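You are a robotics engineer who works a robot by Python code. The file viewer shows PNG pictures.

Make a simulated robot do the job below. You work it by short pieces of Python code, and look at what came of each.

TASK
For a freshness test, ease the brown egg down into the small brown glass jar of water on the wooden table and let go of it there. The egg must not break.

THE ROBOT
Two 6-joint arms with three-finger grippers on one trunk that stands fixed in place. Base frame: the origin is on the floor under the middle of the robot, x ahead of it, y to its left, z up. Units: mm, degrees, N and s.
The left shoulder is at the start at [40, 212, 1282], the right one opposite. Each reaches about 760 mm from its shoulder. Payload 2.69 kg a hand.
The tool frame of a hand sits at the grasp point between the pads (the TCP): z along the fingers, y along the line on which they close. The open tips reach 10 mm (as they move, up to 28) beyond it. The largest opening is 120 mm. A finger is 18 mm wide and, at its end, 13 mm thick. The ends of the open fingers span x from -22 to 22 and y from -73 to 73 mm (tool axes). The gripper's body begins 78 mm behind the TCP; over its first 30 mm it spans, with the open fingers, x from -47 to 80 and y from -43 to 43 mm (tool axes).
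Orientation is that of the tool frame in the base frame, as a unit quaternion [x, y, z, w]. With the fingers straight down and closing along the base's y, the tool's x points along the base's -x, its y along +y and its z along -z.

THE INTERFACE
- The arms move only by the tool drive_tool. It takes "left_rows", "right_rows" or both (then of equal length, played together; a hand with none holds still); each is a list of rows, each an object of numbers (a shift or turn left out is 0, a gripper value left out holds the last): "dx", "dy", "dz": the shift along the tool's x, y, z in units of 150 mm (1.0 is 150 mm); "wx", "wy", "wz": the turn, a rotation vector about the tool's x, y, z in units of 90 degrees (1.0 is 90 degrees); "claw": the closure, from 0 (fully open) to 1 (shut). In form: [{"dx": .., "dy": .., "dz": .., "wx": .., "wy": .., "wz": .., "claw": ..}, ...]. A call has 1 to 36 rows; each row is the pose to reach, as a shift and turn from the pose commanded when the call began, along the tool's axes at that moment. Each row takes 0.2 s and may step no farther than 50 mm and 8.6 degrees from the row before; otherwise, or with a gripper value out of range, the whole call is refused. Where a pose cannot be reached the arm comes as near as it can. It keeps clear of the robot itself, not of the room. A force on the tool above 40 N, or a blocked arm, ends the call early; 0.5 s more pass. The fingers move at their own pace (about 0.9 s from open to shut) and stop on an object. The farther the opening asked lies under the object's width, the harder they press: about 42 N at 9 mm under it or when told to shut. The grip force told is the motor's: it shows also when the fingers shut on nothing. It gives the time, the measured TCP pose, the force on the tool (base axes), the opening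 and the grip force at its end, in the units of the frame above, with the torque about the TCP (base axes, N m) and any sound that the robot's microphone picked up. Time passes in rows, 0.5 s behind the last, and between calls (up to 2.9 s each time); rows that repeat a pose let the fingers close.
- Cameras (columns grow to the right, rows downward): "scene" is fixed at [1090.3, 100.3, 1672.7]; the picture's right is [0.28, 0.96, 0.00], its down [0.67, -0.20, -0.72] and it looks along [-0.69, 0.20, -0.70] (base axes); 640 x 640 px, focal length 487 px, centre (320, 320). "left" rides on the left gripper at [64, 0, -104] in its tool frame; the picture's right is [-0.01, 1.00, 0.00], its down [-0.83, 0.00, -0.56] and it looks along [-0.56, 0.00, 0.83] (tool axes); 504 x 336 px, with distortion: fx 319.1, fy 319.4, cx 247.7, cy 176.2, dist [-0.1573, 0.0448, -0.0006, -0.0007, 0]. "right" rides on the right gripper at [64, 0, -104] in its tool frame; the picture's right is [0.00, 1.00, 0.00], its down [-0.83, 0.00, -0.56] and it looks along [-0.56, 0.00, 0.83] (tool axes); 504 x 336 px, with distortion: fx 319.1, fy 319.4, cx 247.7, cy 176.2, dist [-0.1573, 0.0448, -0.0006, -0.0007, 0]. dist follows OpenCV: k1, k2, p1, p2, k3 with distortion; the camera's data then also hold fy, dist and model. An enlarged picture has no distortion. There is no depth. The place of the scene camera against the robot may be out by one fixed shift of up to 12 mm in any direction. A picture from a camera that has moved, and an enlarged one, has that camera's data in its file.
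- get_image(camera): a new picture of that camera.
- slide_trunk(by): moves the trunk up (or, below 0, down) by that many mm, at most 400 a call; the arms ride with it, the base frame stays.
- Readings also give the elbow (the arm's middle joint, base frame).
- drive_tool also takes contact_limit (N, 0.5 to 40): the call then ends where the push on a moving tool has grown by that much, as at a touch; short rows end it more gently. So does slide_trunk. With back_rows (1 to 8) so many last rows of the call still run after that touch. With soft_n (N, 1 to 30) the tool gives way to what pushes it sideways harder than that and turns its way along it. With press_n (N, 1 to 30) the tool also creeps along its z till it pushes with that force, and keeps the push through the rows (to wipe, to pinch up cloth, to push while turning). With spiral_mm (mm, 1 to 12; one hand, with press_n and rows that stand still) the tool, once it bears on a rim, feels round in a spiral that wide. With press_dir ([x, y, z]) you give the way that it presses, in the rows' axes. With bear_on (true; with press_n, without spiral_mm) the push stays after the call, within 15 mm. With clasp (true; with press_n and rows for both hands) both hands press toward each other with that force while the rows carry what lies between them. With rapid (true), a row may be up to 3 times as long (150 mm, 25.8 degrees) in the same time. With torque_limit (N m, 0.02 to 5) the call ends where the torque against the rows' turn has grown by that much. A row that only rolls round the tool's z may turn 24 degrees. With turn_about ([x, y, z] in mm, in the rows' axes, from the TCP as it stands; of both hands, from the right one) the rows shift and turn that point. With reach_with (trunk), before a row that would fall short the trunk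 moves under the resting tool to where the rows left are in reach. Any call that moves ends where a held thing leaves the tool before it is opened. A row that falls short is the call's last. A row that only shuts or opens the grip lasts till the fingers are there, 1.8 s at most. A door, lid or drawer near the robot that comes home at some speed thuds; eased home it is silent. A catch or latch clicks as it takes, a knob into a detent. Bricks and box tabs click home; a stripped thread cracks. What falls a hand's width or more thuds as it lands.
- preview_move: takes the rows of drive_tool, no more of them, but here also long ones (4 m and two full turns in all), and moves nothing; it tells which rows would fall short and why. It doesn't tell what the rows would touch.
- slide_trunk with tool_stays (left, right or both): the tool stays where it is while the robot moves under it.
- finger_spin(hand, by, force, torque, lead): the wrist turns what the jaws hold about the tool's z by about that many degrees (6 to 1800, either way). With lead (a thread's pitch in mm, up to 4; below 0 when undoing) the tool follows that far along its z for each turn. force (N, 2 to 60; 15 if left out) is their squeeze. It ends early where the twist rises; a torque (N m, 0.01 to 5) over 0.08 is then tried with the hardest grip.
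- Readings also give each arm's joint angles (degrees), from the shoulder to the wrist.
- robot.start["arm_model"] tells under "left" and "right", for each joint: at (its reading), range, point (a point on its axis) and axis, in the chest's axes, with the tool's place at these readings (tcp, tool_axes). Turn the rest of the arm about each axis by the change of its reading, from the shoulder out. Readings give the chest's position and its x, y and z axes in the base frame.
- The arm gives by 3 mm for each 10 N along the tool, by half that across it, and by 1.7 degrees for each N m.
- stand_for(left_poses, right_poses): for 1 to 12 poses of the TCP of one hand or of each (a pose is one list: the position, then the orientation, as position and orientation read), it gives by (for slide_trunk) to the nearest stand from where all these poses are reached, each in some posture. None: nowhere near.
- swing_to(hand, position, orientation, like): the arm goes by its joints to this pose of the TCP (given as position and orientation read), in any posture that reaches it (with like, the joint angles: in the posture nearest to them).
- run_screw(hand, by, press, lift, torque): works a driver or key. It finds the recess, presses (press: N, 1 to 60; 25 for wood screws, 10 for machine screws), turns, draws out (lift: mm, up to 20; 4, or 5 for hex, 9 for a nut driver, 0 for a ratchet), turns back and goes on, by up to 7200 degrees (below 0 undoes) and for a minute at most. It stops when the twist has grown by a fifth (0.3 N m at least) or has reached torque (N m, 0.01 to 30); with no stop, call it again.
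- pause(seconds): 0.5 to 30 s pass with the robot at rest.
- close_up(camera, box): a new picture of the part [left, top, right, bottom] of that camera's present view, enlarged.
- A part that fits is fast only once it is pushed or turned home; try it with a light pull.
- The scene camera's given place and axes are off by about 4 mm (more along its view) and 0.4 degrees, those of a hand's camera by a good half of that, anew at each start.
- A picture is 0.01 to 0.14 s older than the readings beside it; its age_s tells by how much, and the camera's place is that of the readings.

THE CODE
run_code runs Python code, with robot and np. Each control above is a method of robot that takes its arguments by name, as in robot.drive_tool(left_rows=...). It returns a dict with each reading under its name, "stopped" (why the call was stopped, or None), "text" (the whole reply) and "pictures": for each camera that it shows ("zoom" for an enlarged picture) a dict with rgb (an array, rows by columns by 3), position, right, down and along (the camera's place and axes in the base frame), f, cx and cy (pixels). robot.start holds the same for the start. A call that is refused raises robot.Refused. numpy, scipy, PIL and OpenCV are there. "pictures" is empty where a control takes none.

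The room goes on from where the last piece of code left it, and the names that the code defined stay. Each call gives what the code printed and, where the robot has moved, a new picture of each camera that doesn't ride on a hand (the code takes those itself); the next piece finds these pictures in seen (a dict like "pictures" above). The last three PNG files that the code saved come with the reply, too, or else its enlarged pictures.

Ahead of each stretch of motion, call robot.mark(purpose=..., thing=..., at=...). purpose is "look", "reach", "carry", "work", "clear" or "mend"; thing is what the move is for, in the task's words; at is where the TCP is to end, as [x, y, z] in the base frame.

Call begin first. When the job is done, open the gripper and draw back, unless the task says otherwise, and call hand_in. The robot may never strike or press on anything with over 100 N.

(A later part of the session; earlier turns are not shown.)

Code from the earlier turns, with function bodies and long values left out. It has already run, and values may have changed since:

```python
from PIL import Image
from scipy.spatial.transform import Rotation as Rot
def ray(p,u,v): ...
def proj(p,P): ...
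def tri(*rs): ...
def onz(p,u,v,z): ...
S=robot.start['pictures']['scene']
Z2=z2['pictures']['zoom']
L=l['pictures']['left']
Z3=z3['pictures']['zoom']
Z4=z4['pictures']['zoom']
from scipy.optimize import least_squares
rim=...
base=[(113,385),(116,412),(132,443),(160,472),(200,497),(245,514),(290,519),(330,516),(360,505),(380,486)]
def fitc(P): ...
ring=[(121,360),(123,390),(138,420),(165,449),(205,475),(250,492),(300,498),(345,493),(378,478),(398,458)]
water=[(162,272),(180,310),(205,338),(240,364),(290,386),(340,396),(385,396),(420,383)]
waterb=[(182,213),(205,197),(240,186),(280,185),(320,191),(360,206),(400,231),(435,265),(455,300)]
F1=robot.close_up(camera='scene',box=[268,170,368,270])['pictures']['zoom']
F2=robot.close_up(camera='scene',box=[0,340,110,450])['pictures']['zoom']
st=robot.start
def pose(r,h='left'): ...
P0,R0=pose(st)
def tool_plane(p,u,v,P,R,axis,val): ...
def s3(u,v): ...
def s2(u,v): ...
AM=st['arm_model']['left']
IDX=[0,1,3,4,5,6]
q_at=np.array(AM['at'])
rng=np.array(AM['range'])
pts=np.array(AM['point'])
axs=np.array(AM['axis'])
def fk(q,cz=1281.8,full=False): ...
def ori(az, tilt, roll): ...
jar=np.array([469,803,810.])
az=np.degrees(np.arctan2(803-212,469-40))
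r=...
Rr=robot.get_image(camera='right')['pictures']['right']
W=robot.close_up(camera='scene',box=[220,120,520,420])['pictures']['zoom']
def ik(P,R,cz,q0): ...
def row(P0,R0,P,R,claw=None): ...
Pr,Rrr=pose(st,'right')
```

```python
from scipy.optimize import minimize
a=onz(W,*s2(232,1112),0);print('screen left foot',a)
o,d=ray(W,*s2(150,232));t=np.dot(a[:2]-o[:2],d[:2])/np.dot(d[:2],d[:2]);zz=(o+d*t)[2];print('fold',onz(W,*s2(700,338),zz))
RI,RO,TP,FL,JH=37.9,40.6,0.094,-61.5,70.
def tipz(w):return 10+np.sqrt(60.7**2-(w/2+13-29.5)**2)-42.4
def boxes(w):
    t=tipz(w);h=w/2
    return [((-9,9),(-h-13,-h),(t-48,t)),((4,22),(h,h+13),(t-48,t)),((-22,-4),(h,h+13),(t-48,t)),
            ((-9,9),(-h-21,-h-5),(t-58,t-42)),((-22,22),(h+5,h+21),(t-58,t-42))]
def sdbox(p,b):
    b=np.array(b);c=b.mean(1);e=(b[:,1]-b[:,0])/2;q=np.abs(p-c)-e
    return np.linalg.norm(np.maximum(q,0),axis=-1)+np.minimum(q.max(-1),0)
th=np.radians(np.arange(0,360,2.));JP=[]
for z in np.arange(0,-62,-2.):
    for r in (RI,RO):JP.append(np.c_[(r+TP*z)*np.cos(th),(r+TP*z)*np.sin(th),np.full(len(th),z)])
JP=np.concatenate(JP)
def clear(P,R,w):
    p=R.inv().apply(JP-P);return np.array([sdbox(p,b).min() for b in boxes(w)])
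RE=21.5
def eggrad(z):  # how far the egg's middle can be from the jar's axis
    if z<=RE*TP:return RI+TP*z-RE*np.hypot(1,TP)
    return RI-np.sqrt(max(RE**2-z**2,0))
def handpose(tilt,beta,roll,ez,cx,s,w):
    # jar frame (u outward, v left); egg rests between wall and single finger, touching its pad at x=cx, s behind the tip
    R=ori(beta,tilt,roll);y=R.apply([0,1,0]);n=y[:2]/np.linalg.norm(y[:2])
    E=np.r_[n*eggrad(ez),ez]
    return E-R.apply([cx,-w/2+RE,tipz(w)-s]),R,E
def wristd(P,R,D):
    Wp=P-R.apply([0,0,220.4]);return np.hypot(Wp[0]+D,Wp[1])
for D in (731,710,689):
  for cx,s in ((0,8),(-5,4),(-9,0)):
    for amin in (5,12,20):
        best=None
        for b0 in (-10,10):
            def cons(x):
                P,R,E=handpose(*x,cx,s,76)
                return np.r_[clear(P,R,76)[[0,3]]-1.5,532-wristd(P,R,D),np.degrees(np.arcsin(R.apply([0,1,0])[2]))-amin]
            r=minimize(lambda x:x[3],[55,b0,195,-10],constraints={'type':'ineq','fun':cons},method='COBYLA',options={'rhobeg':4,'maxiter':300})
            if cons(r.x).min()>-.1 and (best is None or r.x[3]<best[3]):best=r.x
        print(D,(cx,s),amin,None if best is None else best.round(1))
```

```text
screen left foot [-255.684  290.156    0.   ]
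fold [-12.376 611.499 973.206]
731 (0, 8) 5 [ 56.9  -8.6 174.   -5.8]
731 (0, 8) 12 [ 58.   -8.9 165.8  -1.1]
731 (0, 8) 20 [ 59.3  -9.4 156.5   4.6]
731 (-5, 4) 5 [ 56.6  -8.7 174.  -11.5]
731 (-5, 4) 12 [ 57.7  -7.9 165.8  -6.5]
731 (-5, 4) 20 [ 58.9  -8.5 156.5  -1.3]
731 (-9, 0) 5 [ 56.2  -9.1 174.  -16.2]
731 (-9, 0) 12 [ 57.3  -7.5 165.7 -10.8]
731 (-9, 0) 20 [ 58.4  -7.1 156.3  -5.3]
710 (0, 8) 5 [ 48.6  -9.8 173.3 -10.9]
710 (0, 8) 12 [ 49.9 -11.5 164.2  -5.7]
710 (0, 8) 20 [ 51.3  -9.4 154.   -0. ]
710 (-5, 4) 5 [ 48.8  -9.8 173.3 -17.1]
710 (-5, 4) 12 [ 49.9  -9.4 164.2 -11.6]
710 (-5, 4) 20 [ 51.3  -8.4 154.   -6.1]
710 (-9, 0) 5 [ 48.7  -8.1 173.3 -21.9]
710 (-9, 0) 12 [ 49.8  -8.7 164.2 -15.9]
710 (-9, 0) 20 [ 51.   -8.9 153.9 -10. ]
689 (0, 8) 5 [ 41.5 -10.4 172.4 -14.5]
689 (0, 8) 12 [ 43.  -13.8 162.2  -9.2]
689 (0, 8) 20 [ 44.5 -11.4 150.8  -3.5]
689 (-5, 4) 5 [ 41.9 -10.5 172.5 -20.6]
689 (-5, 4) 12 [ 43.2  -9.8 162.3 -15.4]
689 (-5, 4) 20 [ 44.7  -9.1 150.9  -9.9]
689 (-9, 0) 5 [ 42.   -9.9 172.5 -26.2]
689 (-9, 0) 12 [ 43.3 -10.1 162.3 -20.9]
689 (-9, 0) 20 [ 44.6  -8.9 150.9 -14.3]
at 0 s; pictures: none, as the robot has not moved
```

```python
sl=[s3(*p) for p in [(597,20),(605,110),(640,185),(700,240),(780,271),(850,275),(1062,20),(1058,80)]]
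sw=[s2(*p) for p in [(275,1230),(282,1165),(320,1103),(380,1060),(450,1038),(520,1035),(600,1052)]]
for z in (400,450,500,550,600):
    print(z,fitc(np.array([onz(L,*p,z) for p in sl]))[0],fitc(np.array([onz(W,*p,z) for p in sw]))[0])
for (p1,p2) in [((172,237),(645,328)),((160,80),(662,165)),((195,505),(625,604)),((222,822),(592,918))]:
    A_=onz(W,*s2(*p1),900);B_=onz(W,*s2(*p2),900);dd=(B_-A_)[:2];dd/=np.linalg.norm(dd)
    o,d=ray(W,*s2(705,338));t=np.linalg.solve(np.c_[dd,-d[:2]],o[:2]-a[:2]);print('fold',a[:2]+dd*t[0])
CZ=925.
SH=np.array([39.6,212.7])
def at(D,az,z):return np.r_[SH+D*np.array([np.cos(np.radians(az)),np.sin(np.radians(az))]),z]
def show(n,P,R,q0,cz=CZ):
    q,e=ik(P,R,cz,q0);J=fk(q,cz,True)[2];print(n,q.round(0),round(e,1),'elbow',J[3].round(0),'wrist',J[5].round(0));return q
for b in (-12,-6,0,6,12):
  for q7 in (-160,160):
    q0=[70,50,0,40,0,-40,q7]
    print(b,q7)
    show(' far',at(729,54,778),ori(54+b,69,180),q0)
    show(' near',at(545,47,778),ori(47+b,69,180),q0)
```

```text
400 [330.378 403.422 183.014] [212.23  419.357 171.427]
450 [324.682 399.222 171.581] [246.727 406.822 164.693]
500 [318.987 395.023 160.148] [281.223 394.287 157.958]
550 [313.291 390.824 148.716] [315.719 381.753 151.223]
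600 [307.595 386.625 137.283] [350.216 369.218 144.488]
fold [ -7.794 612.905]
fold [ -9.052 613.492]
fold [ -6.873 612.475]
fold [-13.038 615.353]
-12 -160
 far [  37.   63.    0.   45.   39.  -30. -172.] 21.1 elbow [141. 474. 835.] wrist [311. 643. 854.]
 near [-18.  90.   0. 104.   8. -51. -85.] 48.3 elbow [ 66. 506. 917.] wrist [293. 475. 843.]
-12 160
 far [ 59.  59.   0.  19.  52. -26. 152.] 0.0 elbow [184. 464. 872.] wrist [315. 665. 857.]
 near [-34.  94.   0. 101. 164.  48. 123.] 64.9 elbow [ 73. 505. 926.] wrist [272. 488. 791.]
-6 -160
 far [  47.   59.    0.   36.   28.  -30. -172.] 6.1 elbow [170. 464. 843.] wrist [329. 643. 856.]
 near [-17.  90.   0. 107.  10. -59. -84.] 34.2 elbow [ 66. 506. 917.] wrist [292. 461. 848.]
-6 160
 far [ 59.  57.   0.  22.  33. -25. 172.] 3.7 elbow [190. 459. 867.] wrist [331. 653. 857.]
 near [-34.  92.   0. 104. 164.  56. 122.] 65.4 elbow [ 68. 506. 917.] wrist [265. 474. 784.]
0 -160
 far [  54.   56.    0.   31.   14.  -30. -163.] 0.0 elbow [189. 455. 850.] wrist [347. 636. 857.]
 near [-16.  90.   0. 110.  11. -66. -83.] 19.0 elbow [ 66. 506. 918.] wrist [291. 452. 852.]
0 160
 far [ 76.  54.   0.   2.  19. -15. 172.] 9.3 elbow [213. 451. 909.] wrist [344. 645. 856.]
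 near [-26.  82.   0. 108. 164.  63. 110.] 69.5 elbow [ 47. 503. 877.] wrist [262. 455. 780.]
6 -160
 far [  57.   53.    0.   29.   -2.  -32. -150.] 0.0 elbow [203. 447. 853.] wrist [365. 624. 857.]
 near [-15.  90.   0. 111.  12. -71. -82.] 3.1 elbow [ 66. 506. 918.] wrist [291. 446. 856.]
6 160
 far [ 75.  55.   0.   2.  21. -14. 172.] 36.5 elbow [209. 453. 907.] wrist [337. 649. 852.]
 near [  7.  53.   0. 108. 164.  79.  67.] 59.4 elbow [ 89. 446. 753.] wrist [320. 409. 809.]
12 -160
 far [  65.   50.    0.   20.  -20.  -31. -138.] 0.0 elbow [224. 436. 871.] wrist [384. 615. 857.]
 near [   3.   70.    0.  110.    5.  -83. -104.] 0.0 elbow [ 73. 488. 825.] wrist [305. 435. 857.]
12 160
 far [ 73.  56.   0.   2.  24. -12. 172.] 64.7 elbow [206. 455. 904.] wrist [330. 653. 847.]
 near [ 77.  50.   0.   2.  19. -23. 172.] 195.0 elbow [229. 438. 911.] wrist [374. 622. 859.]
at 0 s; pictures: none, as the robot has not moved
```

```python
NEAR=np.array([424.,618.]);EGG=np.array([309,750,762.])
RJ=ori(60,69,180)
q=show('jar',np.array([468,801,778.]),RJ,[57,53,0,29,0,-32,-150])
qj=q
for back,up in ((60,0),(100,20),(120,40)):
    qp=show('pre',np.array([468,801,778.+up])-RJ.apply([0,0,back]),RJ,qj)
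for f in (.33,.66,1):q=show('draw',np.r_[np.array([468,801])*(1-f)+NEAR*f,780],RJ,q)
qn=q
q=show('back',np.r_[NEAR,780]-RJ.apply([0,0,70]),RJ,qn)
q=show('up',np.r_[NEAR,870],ori(62,55,180),qn)
for tilt in (22,26,30):
    R=ori(68,tilt,180)
    q=show('preegg%d'%tilt,EGG-R.apply([0,0,90]),R,q)
    q=show('egg%d'%tilt,EGG-R.apply([0,0,20]),R,q)
for azz in (46,60):
  for t,ez,w in ((36,870,43),(36,808,43),(25,790,62),(15,771,76)):
    R=ori(azz,t,90);E=np.r_[NEAR+14*np.array([np.cos(np.radians(azz)),np.sin(np.radians(azz))]),ez]
    q=show('wedge %d %d'%(azz,t),E-R.apply([0,-w/2+21.5,tipz(w)-9]),R,q)
qs=np.array(st['left_joint angles'])
Pa=fk(qs)[0];Pb=fk(qp)[0]
for f in np.linspace(0,1,11):
    P,M,J=fk(qs*(1-f)+qp*f,full=True);u=(Pb-Pa)/np.linalg.norm(Pb-Pa)
    t=np.clip((P-Pa)@u,0,np.linalg.norm(Pb-Pa))
    print(round(f,1),P.round(0),'off',np.linalg.norm(P-Pa-u*t).round(0),'elbow',J[3].round(0))
```

```text
jar [  56.   53.    0.   31.   -2.  -33. -150.] 0.0 elbow [201. 447. 850.] wrist [365. 623. 857.]
pre [  28.   64.    0.   69.    8.  -55. -131.] 0.0 elbow [125. 475. 823.] wrist [337. 574. 879.]
pre [  17.   74.    0.   85.   15.  -65. -120.] 0.0 elbow [ 89. 495. 857.] wrist [318. 542. 913.]
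pre [  11.   83.    0.   91.   22.  -68. -112.] 0.0 elbow [ 74. 504. 896.] wrist [309. 526. 940.]
draw [  29.   59.    0.   68.    3.  -55. -130.] 0.0 elbow [137. 464. 807.] wrist [351. 563. 859.]
draw [  16.   63.    0.   89.    4.  -69. -118.] 0.0 elbow [103. 474. 806.] wrist [336. 502. 859.]
draw [  10.   63.    0.  106.    1.  -83. -112.] 0.0 elbow [ 91. 474. 800.] wrist [321. 440. 859.]
back [   7.   68.    0.  123.    4.  -98. -106.] 0.0 elbow [ 80. 484. 818.] wrist [288. 383. 884.]
up [  43.   58.    0.   98.   12. -104. -138.] 0.0 elbow [164. 462. 831.] wrist [339. 459. 996.]
preegg22 [  67.   70.    0.   53.   21. -110. -164.] 0.0 elbow [144. 488. 911.] wrist [ 265.  642. 1050.]
egg22 [  59.   69.    0.   44.   26.  -96. -164.] 0.0 elbow [142. 487. 896.] wrist [275. 667. 985.]
preegg26 [  48.   78.    0.   65.   41. -106. -151.] 0.0 elbow [102. 500. 906.] wrist [ 258.  624. 1041.]
egg26 [  42.   75.    0.   55.   41.  -93. -154.] 0.0 elbow [110. 496. 889.] wrist [269. 652. 978.]
preegg30 [  27.   90.    0.   71.   59.  -94. -139.] 7.4 elbow [ 64. 506. 938.] wrist [ 258.  610. 1035.]
egg30 [  16.   87.    0.   63.   61.  -80. -140.] 0.0 elbow [ 70. 506. 920.] wrist [264. 639. 970.]
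wedge 46 36 [  64.   57.    0.   76.   23. -111.  -74.] 0.0 elbow [197. 458. 880.] wrist [ 336.  527. 1064.]
wedge 46 36 [  46.   63.    0.   82.   36. -101.  -63.] 0.0 elbow [155. 474. 853.] wrist [ 336.  527. 1002.]
wedge 46 25 [  64.   54.    0.   61.   22. -106.  -78.] 0.0 elbow [208. 448. 873.] wrist [ 370.  562. 1010.]
wedge 46 15 [ 88.  47.   0.  21.   2. -95. -90.] 0.0 elbow [241. 426. 946.] wrist [ 402.  596. 1003.]
wedge 60 36 [  67.   51.    0.   75.    8. -114.  -67.] 0.0 elbow [222. 439. 879.] wrist [ 360.  508. 1064.]
wedge 60 36 [  52.   55.    0.   81.   19. -108.  -56.] 0.0 elbow [188. 454. 844.] wrist [ 361.  508. 1002.]
wedge 60 25 [  66.   50.    0.   59.   12. -108.  -67.] 0.0 elbow [221. 438. 873.] wrist [ 385.  551. 1010.]
wedge 60 15 [ 90.  46.   0.  19.  -4. -94. -76.] 0.0 elbow [244. 423. 953.] wrist [ 408.  591. 1003.]
0.0 [ 301.  337. 1097.] off 0.0 elbow [ 132.  424. 1465.]
0.1 [ 335.  370. 1108.] off 23.0 elbow [ 117.  441. 1451.]
0.2 [ 366.  405. 1123.] off 42.0 elbow [ 103.  457. 1434.]
0.3 [ 392.  443. 1139.] off 56.0 elbow [  91.  470. 1415.]
0.4 [ 412.  483. 1157.] off 64.0 elbow [  81.  482. 1395.]
0.5 [ 426.  523. 1174.] off 66.0 elbow [  74.  491. 1373.]
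0.6 [ 434.  564. 1190.] off 62.0 elbow [  68.  498. 1349.]
0.7 [ 435.  604. 1203.] off 53.0 elbow [  66.  503. 1325.]
0.8 [ 432.  641. 1212.] off 39.0 elbow [  66.  505. 1301.]
0.9 [ 423.  675. 1217.] off 20.0 elbow [  68.  506. 1277.]
1.0 [ 412.  704. 1218.] off 0.0 elbow [  74.  504. 1253.]
at 0 s; pictures: none, as the robot has not moved
```

```python
CZ=950.
JG=np.array([469,802,779.])-RJ.apply([0,0,8])
qj=show('jar',JG,RJ,qj,CZ)
PRE=JG-RJ.apply([0,0,55])+[0,0,25]
qp=show('pre',PRE,RJ,qj,CZ)
HI=PRE+[0,0,1281.8-CZ]
fl=lambda v:[float(x) for x in v]
assert qp[1]<76
robot.mark(purpose='reach',thing='small brown glass jar of water',at=fl(JG))
r=robot.swing_to(hand='left',position=fl(HI),orientation=fl(RJ.as_quat()),like=fl(qp))
print(HI,r['text'])
H1=robot.get_image(camera='left')['pictures']['left']
def sv(p,n,k=3):
    im=Image.fromarray(p['rgb']);im.resize((im.width*k,im.height*k),Image.LANCZOS).save(n+'.png')
sv(H1,'h1')
```

```text
jar [  50.   53.    0.   34.   -2.  -33. -145.] 0.0 elbow [193. 447. 858.] wrist [362. 617. 861.]
pre [  28.   64.    0.   70.    9.  -56. -131.] 0.0 elbow [124. 476. 848.] wrist [337. 573. 906.]
[ 439.592  751.064 1158.377] time: 2.8
left_position: [440.1, 750.6, 1157.9]
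left_orientation: [0.712, 0.413, 0.492, -0.284]
left_force: [0.2, -0.1, 1.1]
left_ft_torque: [0.01, -0.02, 0.0]
left_opening: 120.0
left_finger_force: 0.0
left_joint angles: [27.6, 63.8, 0.0, 69.8, 8.2, -55.5, -130.3]
left_elbow: [126.4, 475.1, 1179.7]
right_position: [453.8, -211.9, 911.5]
right_orientation: [0.0, 1.0, 0.0, 0.001]
right_force: [-0.3, -0.5, -0.7]
right_ft_torque: [0.0, 0.01, 0.02]
right_opening: 119.9
right_finger_force: 0.2
right_joint angles: [33.9, 0.0, 0.0, 81.4, 0.0, -115.2, 0.0]
right_elbow: [224.1, -211.8, 1054.7]
trunk travel left (down, up): [-409.0, 89.0]
chest position: [0.0, 0.9, 1281.3]
chest axes: [[1.0, -0.0001, -0.0003], [0.0001, 1.0, -0.0002], [0.0003, 0.0002, 1.0]]
at 3 s; pictures: scene, h1.png
```

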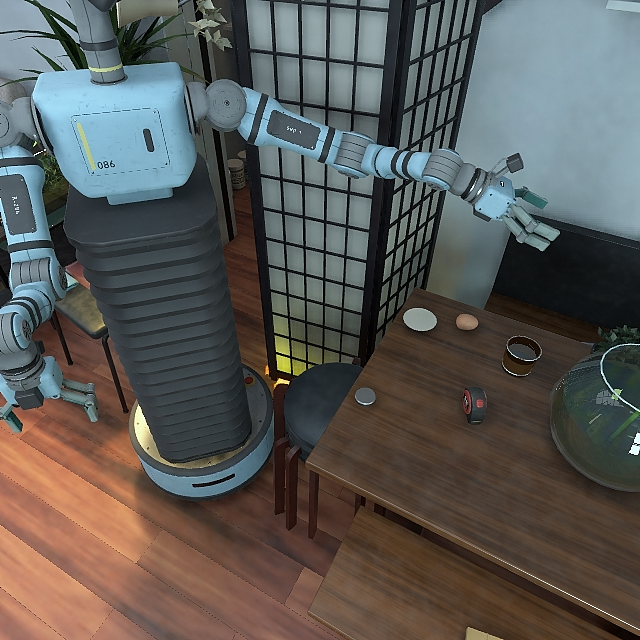

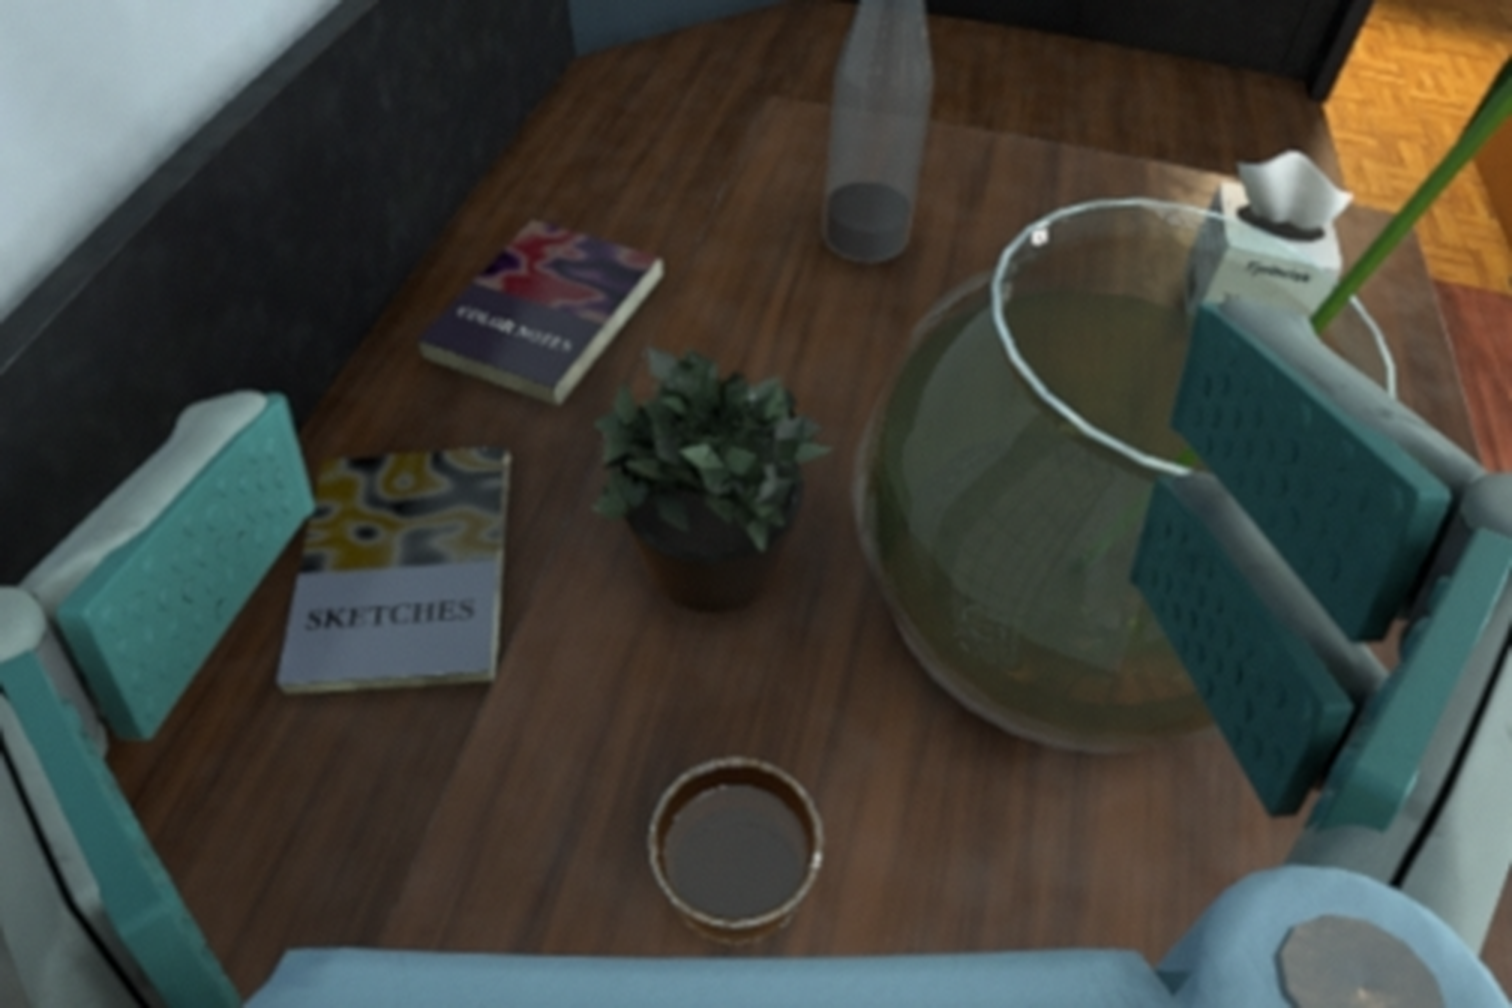

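```python
rimH=[s3(*p) for p in [(648,842),(658,803),(690,770),(735,757),(782,769),(813,801),(824,843),(813,884),(782,917),(737,930),(690,917),(659,884)]]
for z in (800,805,810,815,820,825):
    print(z,fitc(np.array([onz(H1,*p,z) for p in rimH])),fitc(np.array([onz(Z3,*p,z) for p in rim]))[0])
vs=[(H1,s3(*p)) for p in [(853,490),(875,590),(930,680),(1020,738),(1110,755),(880,390),(920,325)]]+[(Z2,p) for p in [(447,340),(456,400),(490,460),(560,503),(620,515),(470,275),(520,232)]]
def res(x):
    return [np.linalg.norm(np.cross(x[:3]-ray(c,*p)[0],ray(c,*p)[1]))-x[3] for c,p in vs]
print('vase',least_squares(res,[720,850,850,140]).x)
print(H1['position'])
```

```text
800 (array([471.167, 810.204,  42.421]), np.float64(0.3507193989337125)) [462.006 802.864  41.021]
805 (array([470.436, 808.846,  41.954]), np.float64(0.3468619485351283)) [465.606 798.839  40.786]
810 (array([469.705, 807.487,  41.488]), np.float64(0.3430044980733058)) [469.206 794.814  40.551]
815 (array([468.974, 806.129,  41.021]), np.float64(0.3391470476057421)) [472.805 790.789  40.316]
820 (array([468.243, 804.77 ,  40.554]), np.float64(0.33528959722789153)) [476.405 786.763  40.081]
825 (array([467.512, 803.412,  40.088]), np.float64(0.331432146749556)) [480.005 782.738  39.846]
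vase [730.382 847.244 858.749 141.811]
[ 404.7  686.7 1254.6]
at 3 s; pictures: none, as the robot has not moved
```

```python
r=robot.slide_trunk(by=-331.5)
print(r['text'])
H2=robot.get_image(camera='left')['pictures']['left'];sv(H2,'h2')
Z6=robot.close_up(camera='scene',box=[440,285,560,405])['pictures']['zoom'];sv(Z6,'z6',2)
r2=r
```

```text
time: 7.4
left_position: [439.6, 751.9, 828.1]
left_orientation: [0.713, 0.413, 0.492, -0.283]
left_force: [0.0, -0.2, 0.2]
left_ft_torque: [0.03, 0.02, 0.02]
left_opening: 120.0
left_finger_force: 0.0
left_joint angles: [27.7, 63.9, 0.0, 69.8, 8.6, -55.6, -130.6]
left_elbow: [124.4, 474.1, 852.0]
right_position: [454.6, -211.0, 578.2]
right_orientation: [0.0, 1.0, 0.0, 0.001]
right_force: [0.2, 0.3, -0.3]
right_ft_torque: [0.04, -0.03, 0.03]
right_opening: 119.9
right_finger_force: 0.1
right_joint angles: [33.9, 0.0, 0.0, 81.4, -0.1, -115.2, 0.0]
right_elbow: [226.1, -211.1, 721.2]
trunk travel left (down, up): [-77.0, 420.0]
chest position: [0.3, -0.0, 949.0]
chest axes: [[1.0, 0.0, 0.0], [0.0, 1.0, -0.0002], [0.0, 0.0002, 1.0]]
at 7 s; pictures: scene, h2.png, z6.png
```

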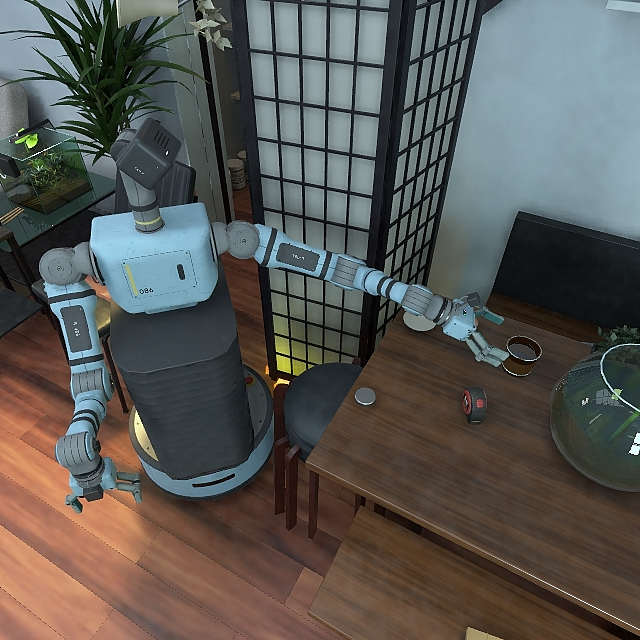

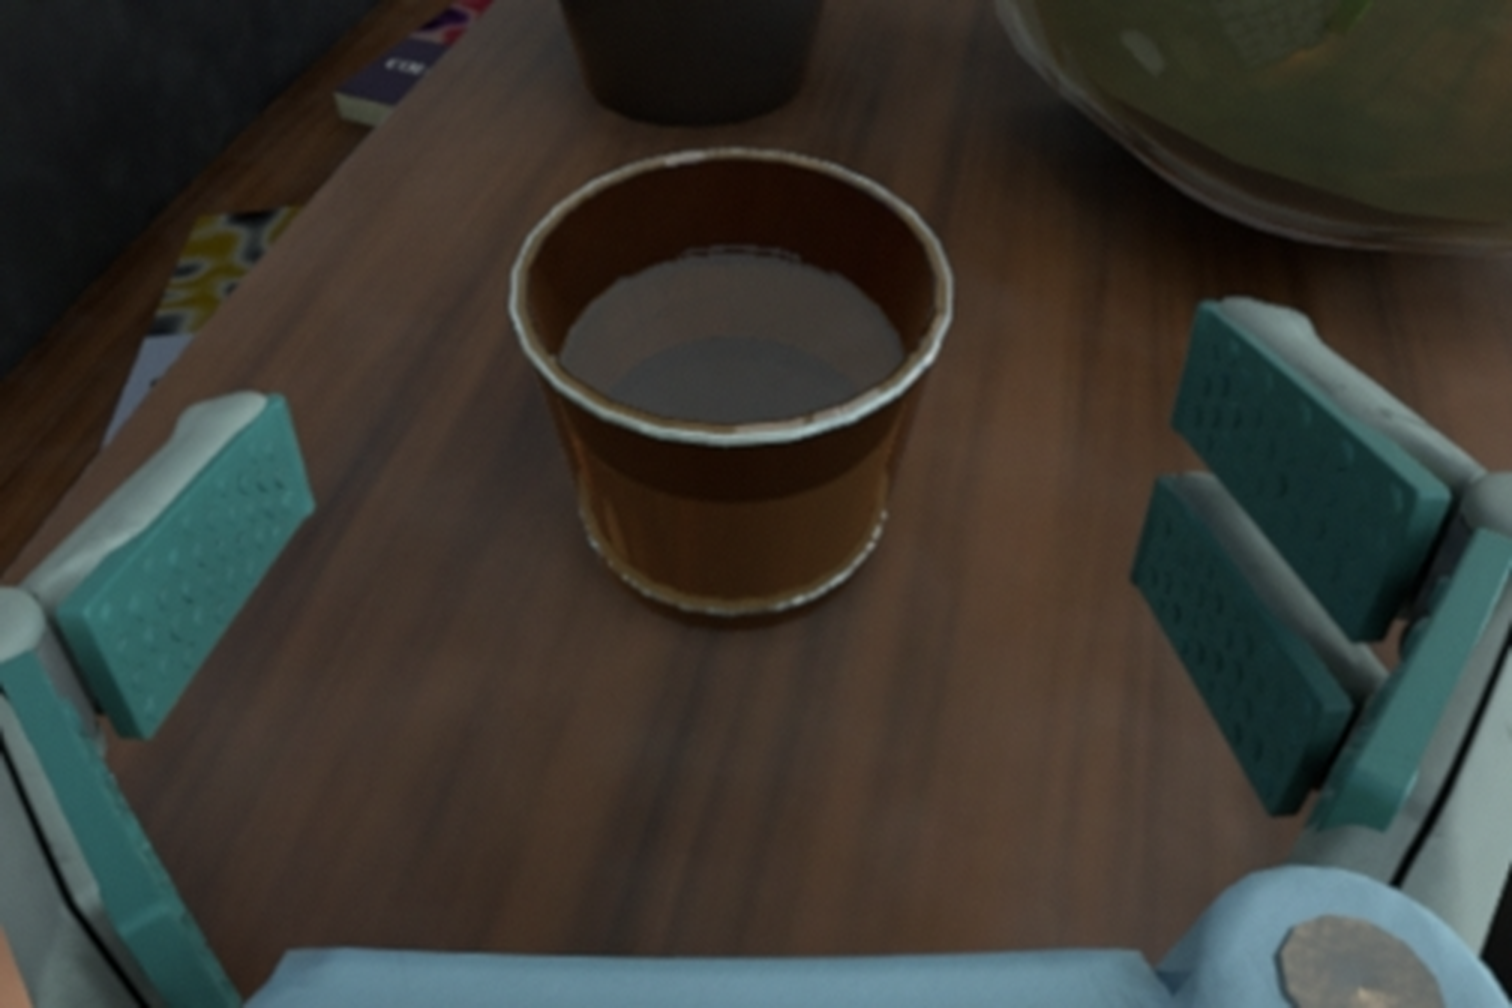

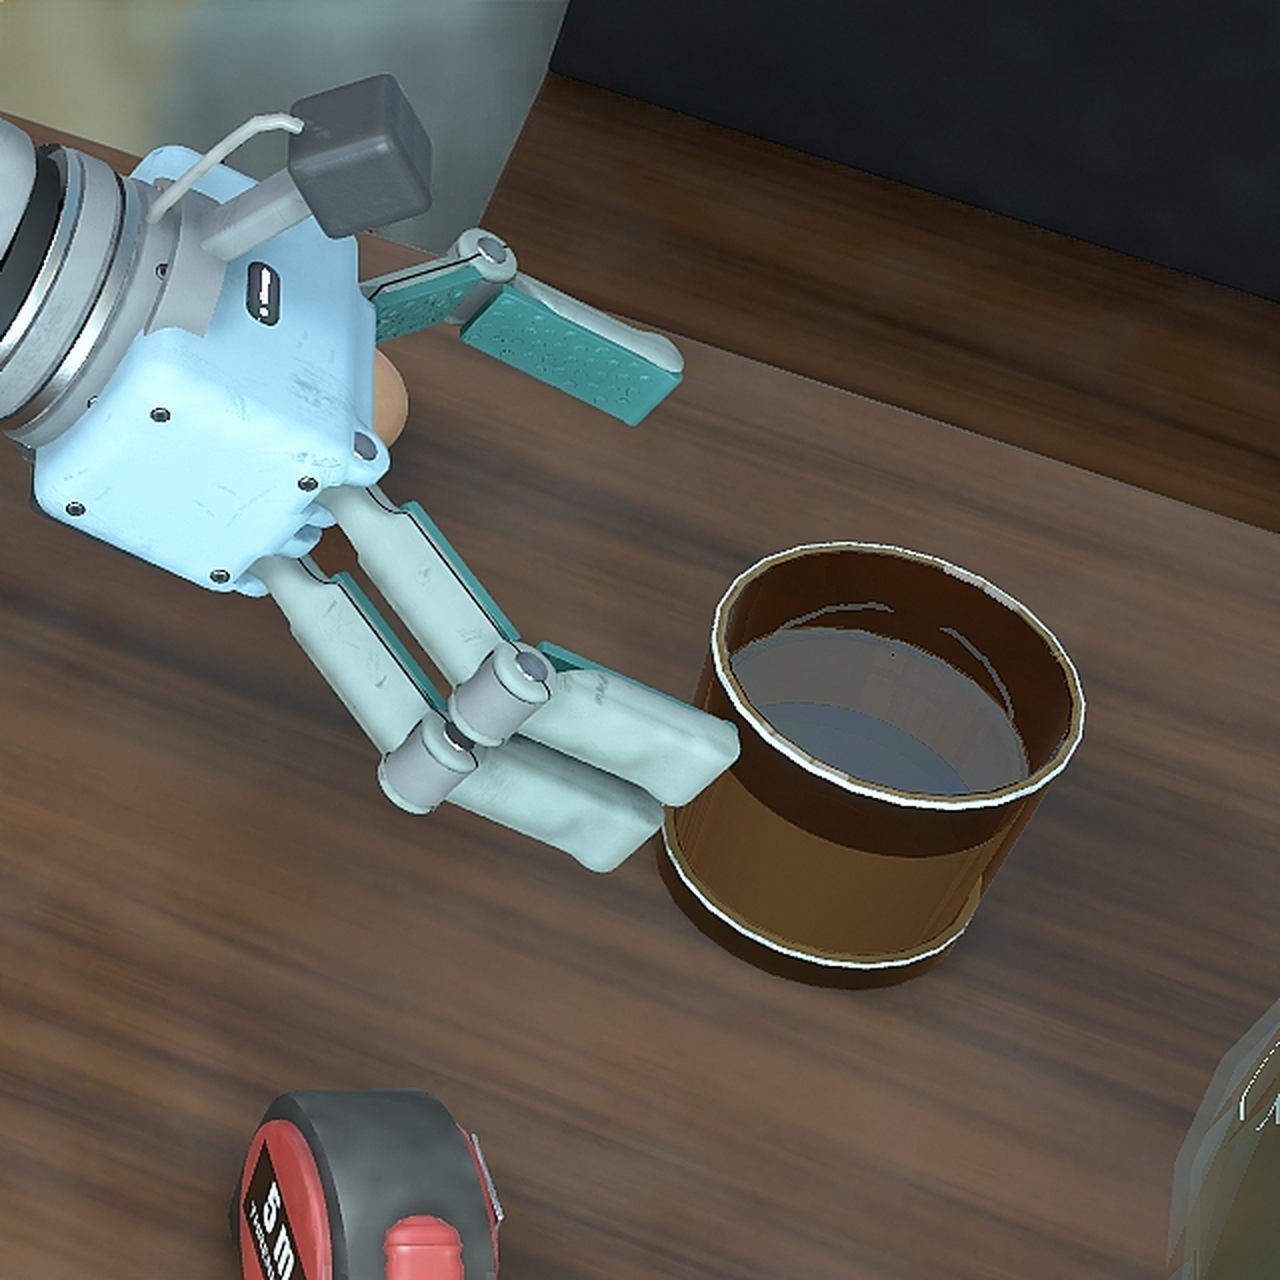

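```python
P2,R2=pose(r2)
rimH2=[s3(*p) for p in [(509,305),(516,260),(545,218),(597,179),(660,155),(735,147),(810,158),(870,181),(920,218),(948,262),(953,305),(939,352),(898,397),(828,432),(735,446),(640,433),(568,397),(525,350)]]
ringH2=[s3(*p) for p in [(581,515),(597,552),(634,587),(683,608),(735,615),(790,607),(835,586),(871,550),(887,515)]]
baseH2=[s3(*p) for p in [(735,629),(685,622),(790,620)]]
def fixS(p,c):
    q=dict(p);Rr_=Rot.from_rotvec(np.radians(c[3:6]));q['position']=p['position']+c[:3]
    for k in('right','down','along'):q[k]=Rr_.apply(p[k])
    return q
def fixH(p,c):
    q=dict(p);M=np.c_[p['right'],p['down'],p['along']];q['position']=p['position']+M@c[:3];Rr_=Rot.from_rotvec(M@np.radians(c[3:6]))
    for k in('right','down','along'):q[k]=Rr_.apply(p[k])
    return q
def resid(x):
    cs,ch=x[:6],x[6:12];jx,jy,jz,jr,zr,rr,tz,rz,ky,kz,hw=x[12:23];dsc=x[23:26];out=[]
    for cam,pp,wt in((fixS(Z3,cs),rim,.3),(fixH(H1,ch),rimH,1.5),(fixH(H2,ch),rimH2,.3)):
        out+=[(np.linalg.norm(onz(cam,*p,jz)[:2]-[jx,jy])-jr)/wt for p in pp]
    for cam,pp in((fixS(Z3,cs),ring),(fixH(H2,ch),ringH2)):
        out+=[(np.linalg.norm(onz(cam,*p,zr)[:2]-[jx,jy])-rr)/.4 for p in pp]
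    def pt(cam,uv,X,s):
        o,d=ray(cam,*uv);return list(np.cross(X-o,d)/s)
    h=fixH(H2,ch)
    for uv,X in [((1203,305),(13+hw,60,tz)),((1170,428),(13-hw,60,tz)),((1422,490),(13+hw,60,rz)),((1352,642),(13-hw,60,rz)),((1158,480),(-13+hw,60,tz)),((1130,580),(-13-hw,60,tz)),((1322,712),(-13+hw,60,rz)),((1270,812),(-13-hw,60,rz)),((282,398),(hw,-60,tz)),((313,508),(-hw,-60,tz)),((85,620),(hw,-60,rz)),((150,738),(-hw,-60,rz))]:
        out+=pt(h,s3(*uv),P2+R2.apply(X),.5)
    s_=fixS(Z6,cs)
    for uv,X in [((683,378),(hw,-60,tz)),((633,427),(-hw,-60,tz)),((507,295),(hw,-60,rz)),((461,341),(-hw,-60,rz)),((490,249),(9,-ky,kz)),((531,665),(22,ky,kz))]:
        out+=pt(s_,s2(*uv),P2+R2.apply(X),.7)
    s_=fixS(F1,cs)
    for uv,X in [((1124,685),(-22,ky,kz)),((180,787),(-9,-ky,kz))]:out+=pt(s_,s2(*uv),P0+R0.apply(X),1.)
    s_=fixS(F2,cs)
    for uv,X in [((1041,752),(-22,ky,kz)),((18,908),(-9,-ky,kz))]:out+=pt(s_,s2(*uv),Pr+Rrr.apply(X),1.5)
    out+=pt(fixS(Z2,cs),(54,311),dsc,1.5)+pt(fixH(L,ch),(293.5,132),dsc,1.5)
    out+=list(cs[:3]/8)+list(cs[3:]/.4)+list(ch[:3]/2.5)+list(ch[3:]/.3)
    return np.array(out)
x0=np.r_[np.zeros(12),471,805,812,40.6,750,35,10,-38,73,-40,9,455,403,753]
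sol=least_squares(resid,x0);x=sol.x;print(x.round(2),np.abs(sol.fun).max())
print('sd',np.sqrt(np.diag(np.linalg.inv(sol.jac.T@sol.jac))).round(2))
CS,CH=x[:6],x[6:12];JX=x[12:16].copy()
z3c=fixS(Z3,CS);h2c=fixH(H2,CH)
def level(obs):
    return least_squares(lambda v:[np.linalg.norm(onz(c,*p,v[0])[:2]-JX[:2])-v[1] for c,pp in obs for p in pp],[770,35]).x
jj=lambda u,v:(80+(u+.5)/3-.5,80+(v+.5)/3-.5)
print('base',level([(z3c,base),(h2c,baseH2)]),'water',level([(z3c,water+waterb)]))
inner=[jj(*p) for p in [(290,350),(305,270),(355,195),(420,150),(520,115),(630,103),(750,117),(890,160),(1000,210),(1100,277),(1180,360),(1235,440),(1253,520),(1243,610),(1195,688),(1130,735),(1030,768),(915,778),(780,765),(640,730),(530,675),(420,595),(345,510),(305,425)]]
print('inner',fitc(np.array([onz(z3c,*p,JX[2]) for p in inner])))
print('egg',onz(fixS(Z4,CS),316,315,level([(z3c,base)])[0]+21.5))
```

```text
[ -1.5    9.91   3.31   0.05  -0.31   0.11  -1.61   0.62  -0.49  -0.14
   0.42  -0.03 470.26 805.14 809.59  40.51 748.5   35.58   7.23 -38.89
  72.85 -43.35   8.6  458.38 408.35 753.66] 2.3994014759016977
sd [2.23 2.58 1.9  0.11 0.13 0.11 0.34 0.66 0.97 0.08 0.11 0.11 0.65 1.08
 0.57 0.1  0.7  0.2  1.22 1.18 0.49 1.16 0.16 1.3  1.32 2.62]
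base [739.025  34.298] water [787.199  34.898]
inner (array([469.845, 805.723,  37.322]), np.float64(0.7414279616174255))
egg [310.702 751.573 760.759]
at 7 s; pictures: none, as the robot has not moved
```

```python
JAR0=JX[:2].copy();ZT=739.2;ZR=809.6
cur={'P':(P2+PRE+[0,0,.3])/2,'R':RJ,'w':120.}
cl=lambda w:1-w/120.
def sm(t):return t*t*(3-2*t)
def interp(Ra,Rb,f):return Ra*Rot.from_rotvec((Ra.inv()*Rb).as_rotvec()*f)
def mkrows(path):return [row(cur['P'],cur['R'],P,R,None if w is None else cl(w)) for P,R,w in path]
def brief(r):
    P,R=pose(r)
    print('t',r['time'],'stopped',r['stopped'],'P',P,'err',(P-cur['P']).round(1),np.degrees((R*cur['R'].inv()).as_rotvec()).round(2),'F',r['left_force'],'T',r['left_ft_torque'],'open',r['left_opening'],'grip',r['left_finger_force'],'q',r['left_joint angles'],'chest',r['chest position'][2])
def run(path,**k):
    r=robot.drive_tool(left_rows=mkrows(path),**k)
    if r['stopped']:
        print(r['text']);cur['P'],cur['R']=pose(r)
    else:
        cur['P'],cur['R']=np.array(path[-1][0],float),path[-1][1]
    if path[-1][2] is not None:cur['w']=path[-1][2]
    brief(r);return r
def line(P,R=None,w=None,n=6):
    R=cur['R'] if R is None else R;out=[]
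    for i in range(1,n+1):
        f=sm(i/n);out.append((cur['P']*(1-f)+np.array(P)*f,interp(cur['R'],R,f),None if w is None else cur['w']*(1-f)+w*f))
    return out
def bez(C,f):
    C=[np.array(c,float) for c in C]
    while len(C)>1:C=[a*(1-f)+b*f for a,b in zip(C,C[1:])]
    return C[0]
JG=np.r_[JAR0,777.]-RJ.apply([0,0,9])
show('jar',JG,RJ,qj,949.5)
path=line(JG,n=7)
path=[(P,R,w) for (P,R,_),w in zip(path,(116,111,106,101,96,92,88))]
pv=robot.preview_move(left_rows=mkrows(path))['text'];print(pv)
if 'every row' in pv:
    robot.mark(purpose='reach',thing='small brown glass jar of water',at=fl(JG))
    r3=run(path)
    H3=robot.get_image(camera='left')['pictures']['left'];sv(H3,'h3')
    Z7=robot.close_up(camera='scene',box=[455,295,565,405])['pictures']['zoom'];sv(Z7,'z7',2)
```

```text
jar [  52.   53.    0.   31.   -3.  -31. -146.] 0.0 elbow [197. 446. 862.] wrist [363. 620. 859.]
every row is in reach
t 9.1 stopped None P [464.8 798.6 780. ] err [-1.3  0.7 -0.2] [-0.13  0.19 -0.03] F [0.5, -0.6, -0.1] T [0.03, 0.0, 0.02] open 87.5 grip 0.1 q [52.0, 52.9, 0.0, 31.1, -1.8, -30.9, -146.3] chest 949.0
at 9 s; pictures: scene, h3.png, z7.png
```

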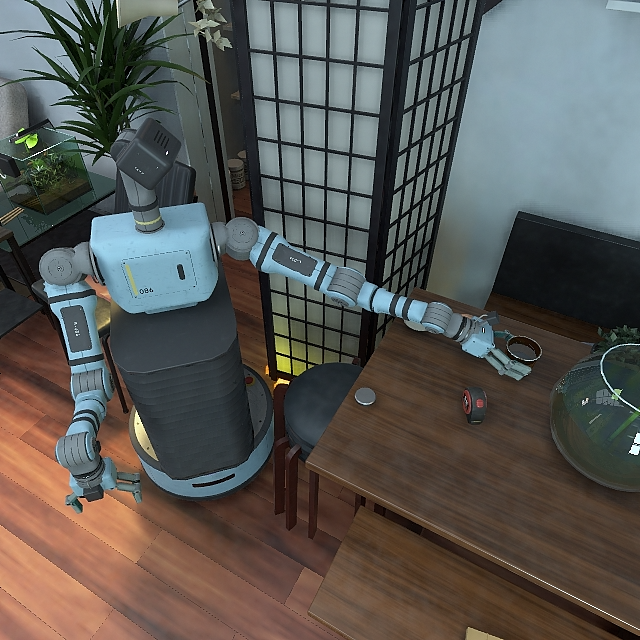

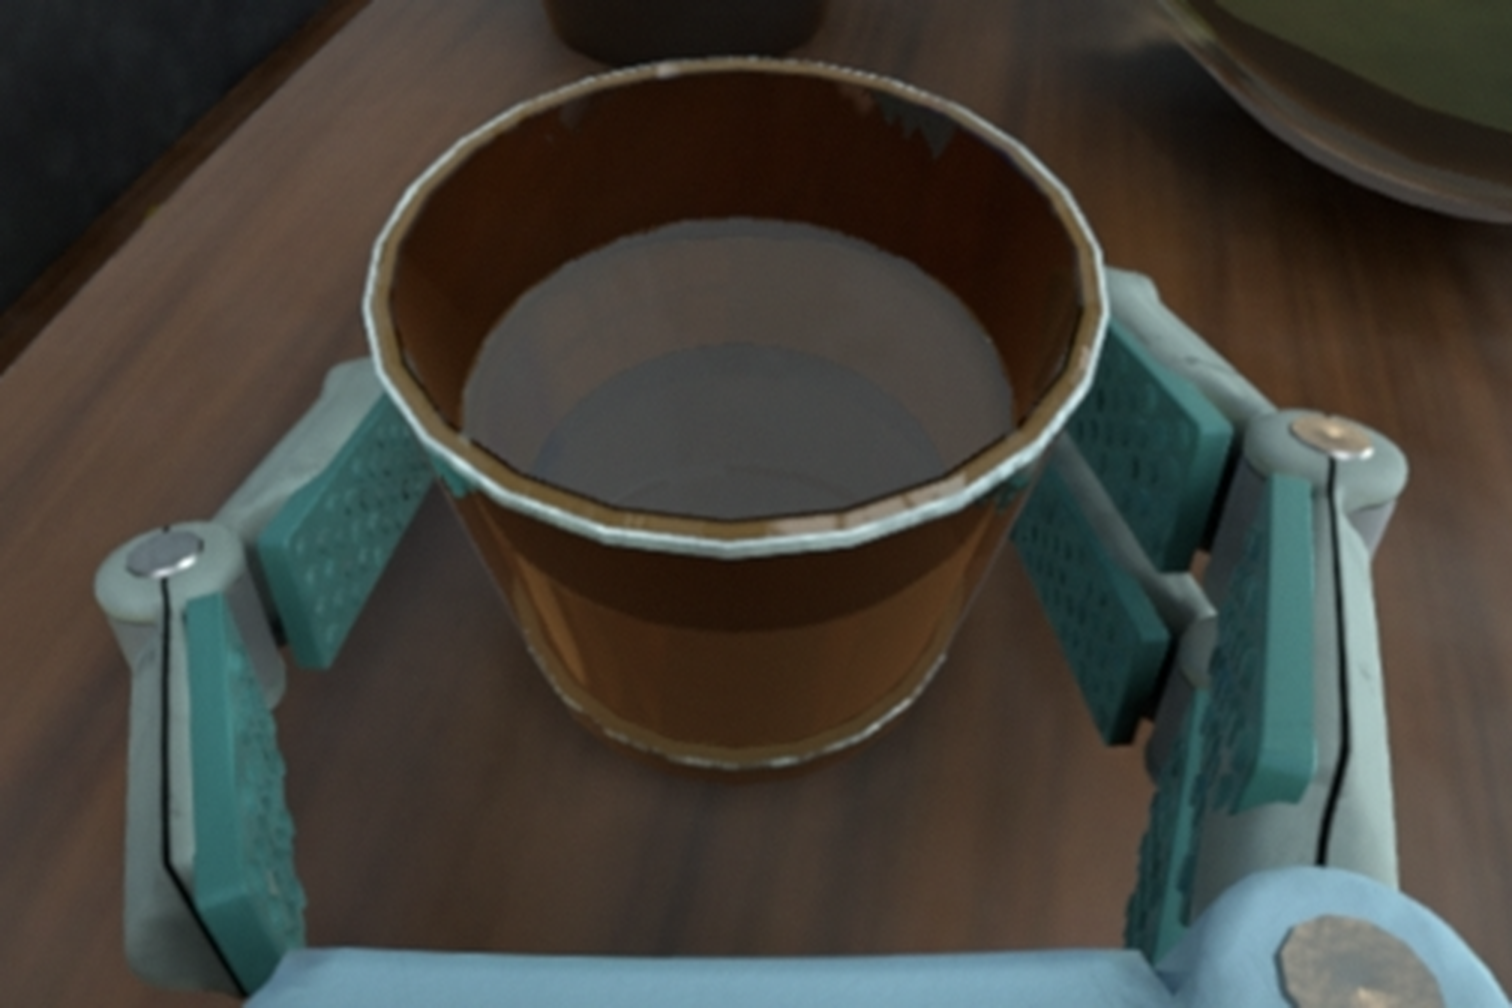

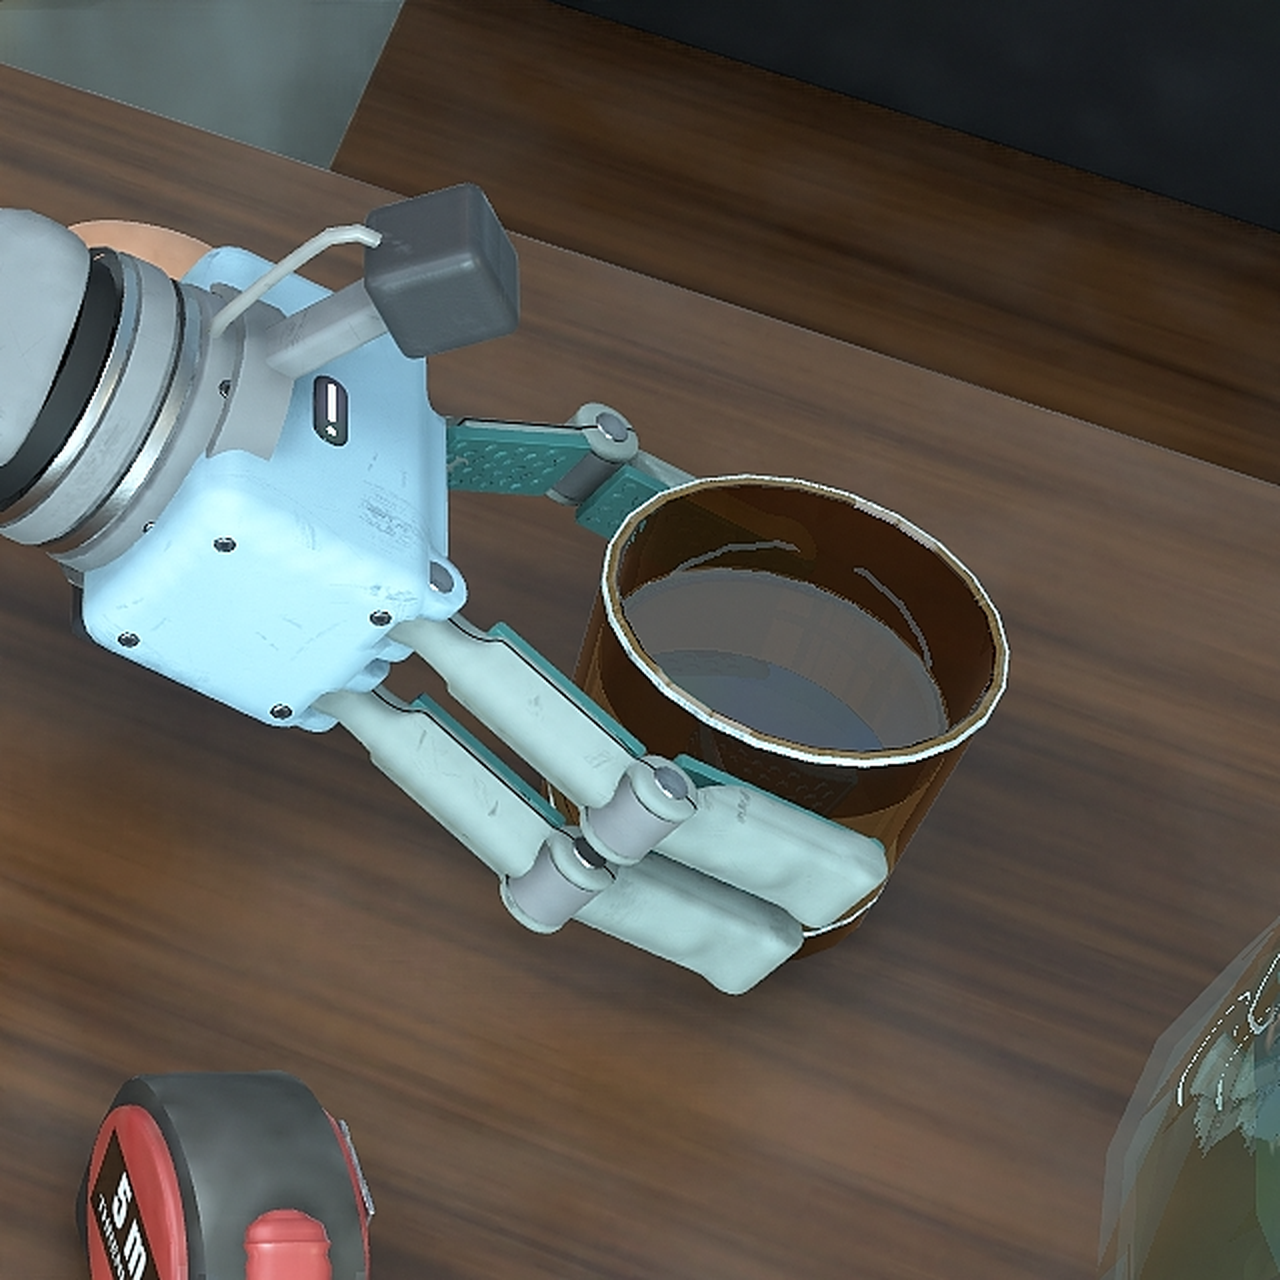

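```python
P3,R3=pose(r3)
rimH3=[s3(*p) for p in [(363,305),(376,240),(408,187),(460,140),(520,103),(590,76),(660,60),(735,56),(810,61),(880,77),(950,104),(1010,140),(1062,188),(1098,245),(1111,310),(1100,378),(1058,442),(977,505),(858,545),(725,558),(595,539),(488,495),(412,435),(372,368)]]
c,e=fitc(np.array([onz(fixH(H3,CH),*p,ZR) for p in rimH3]));print(c,e,R3.inv().apply(np.r_[c[:2],777]-P3))
r4=run([(cur['P'],RJ,w) for w in (84,80.5,77,73.5)])
H4=robot.get_image(camera='left')['pictures']['left'];sv(H4,'h4')
Z8=robot.close_up(camera='scene',box=[455,295,565,405])['pictures']['zoom'];sv(Z8,'z8',2)
```

```text
[469.369 807.086  40.857] 0.6569077300171884 [ 0.687 -0.285 10.066]
t 10.1 stopped None P [465.3 798.1 780.4] err [-0.8  0.2  0.2] [ 0.19  0.08 -0.15] F [0.2, 0.9, 1.5] T [0.01, 0.01, 0.0] open 74.7 grip 6.2 q [51.8, 52.8, 0.0, 31.2, -2.2, -30.7, -145.9] chest 949.1
at 10 s; pictures: scene, h4.png, z8.png
```

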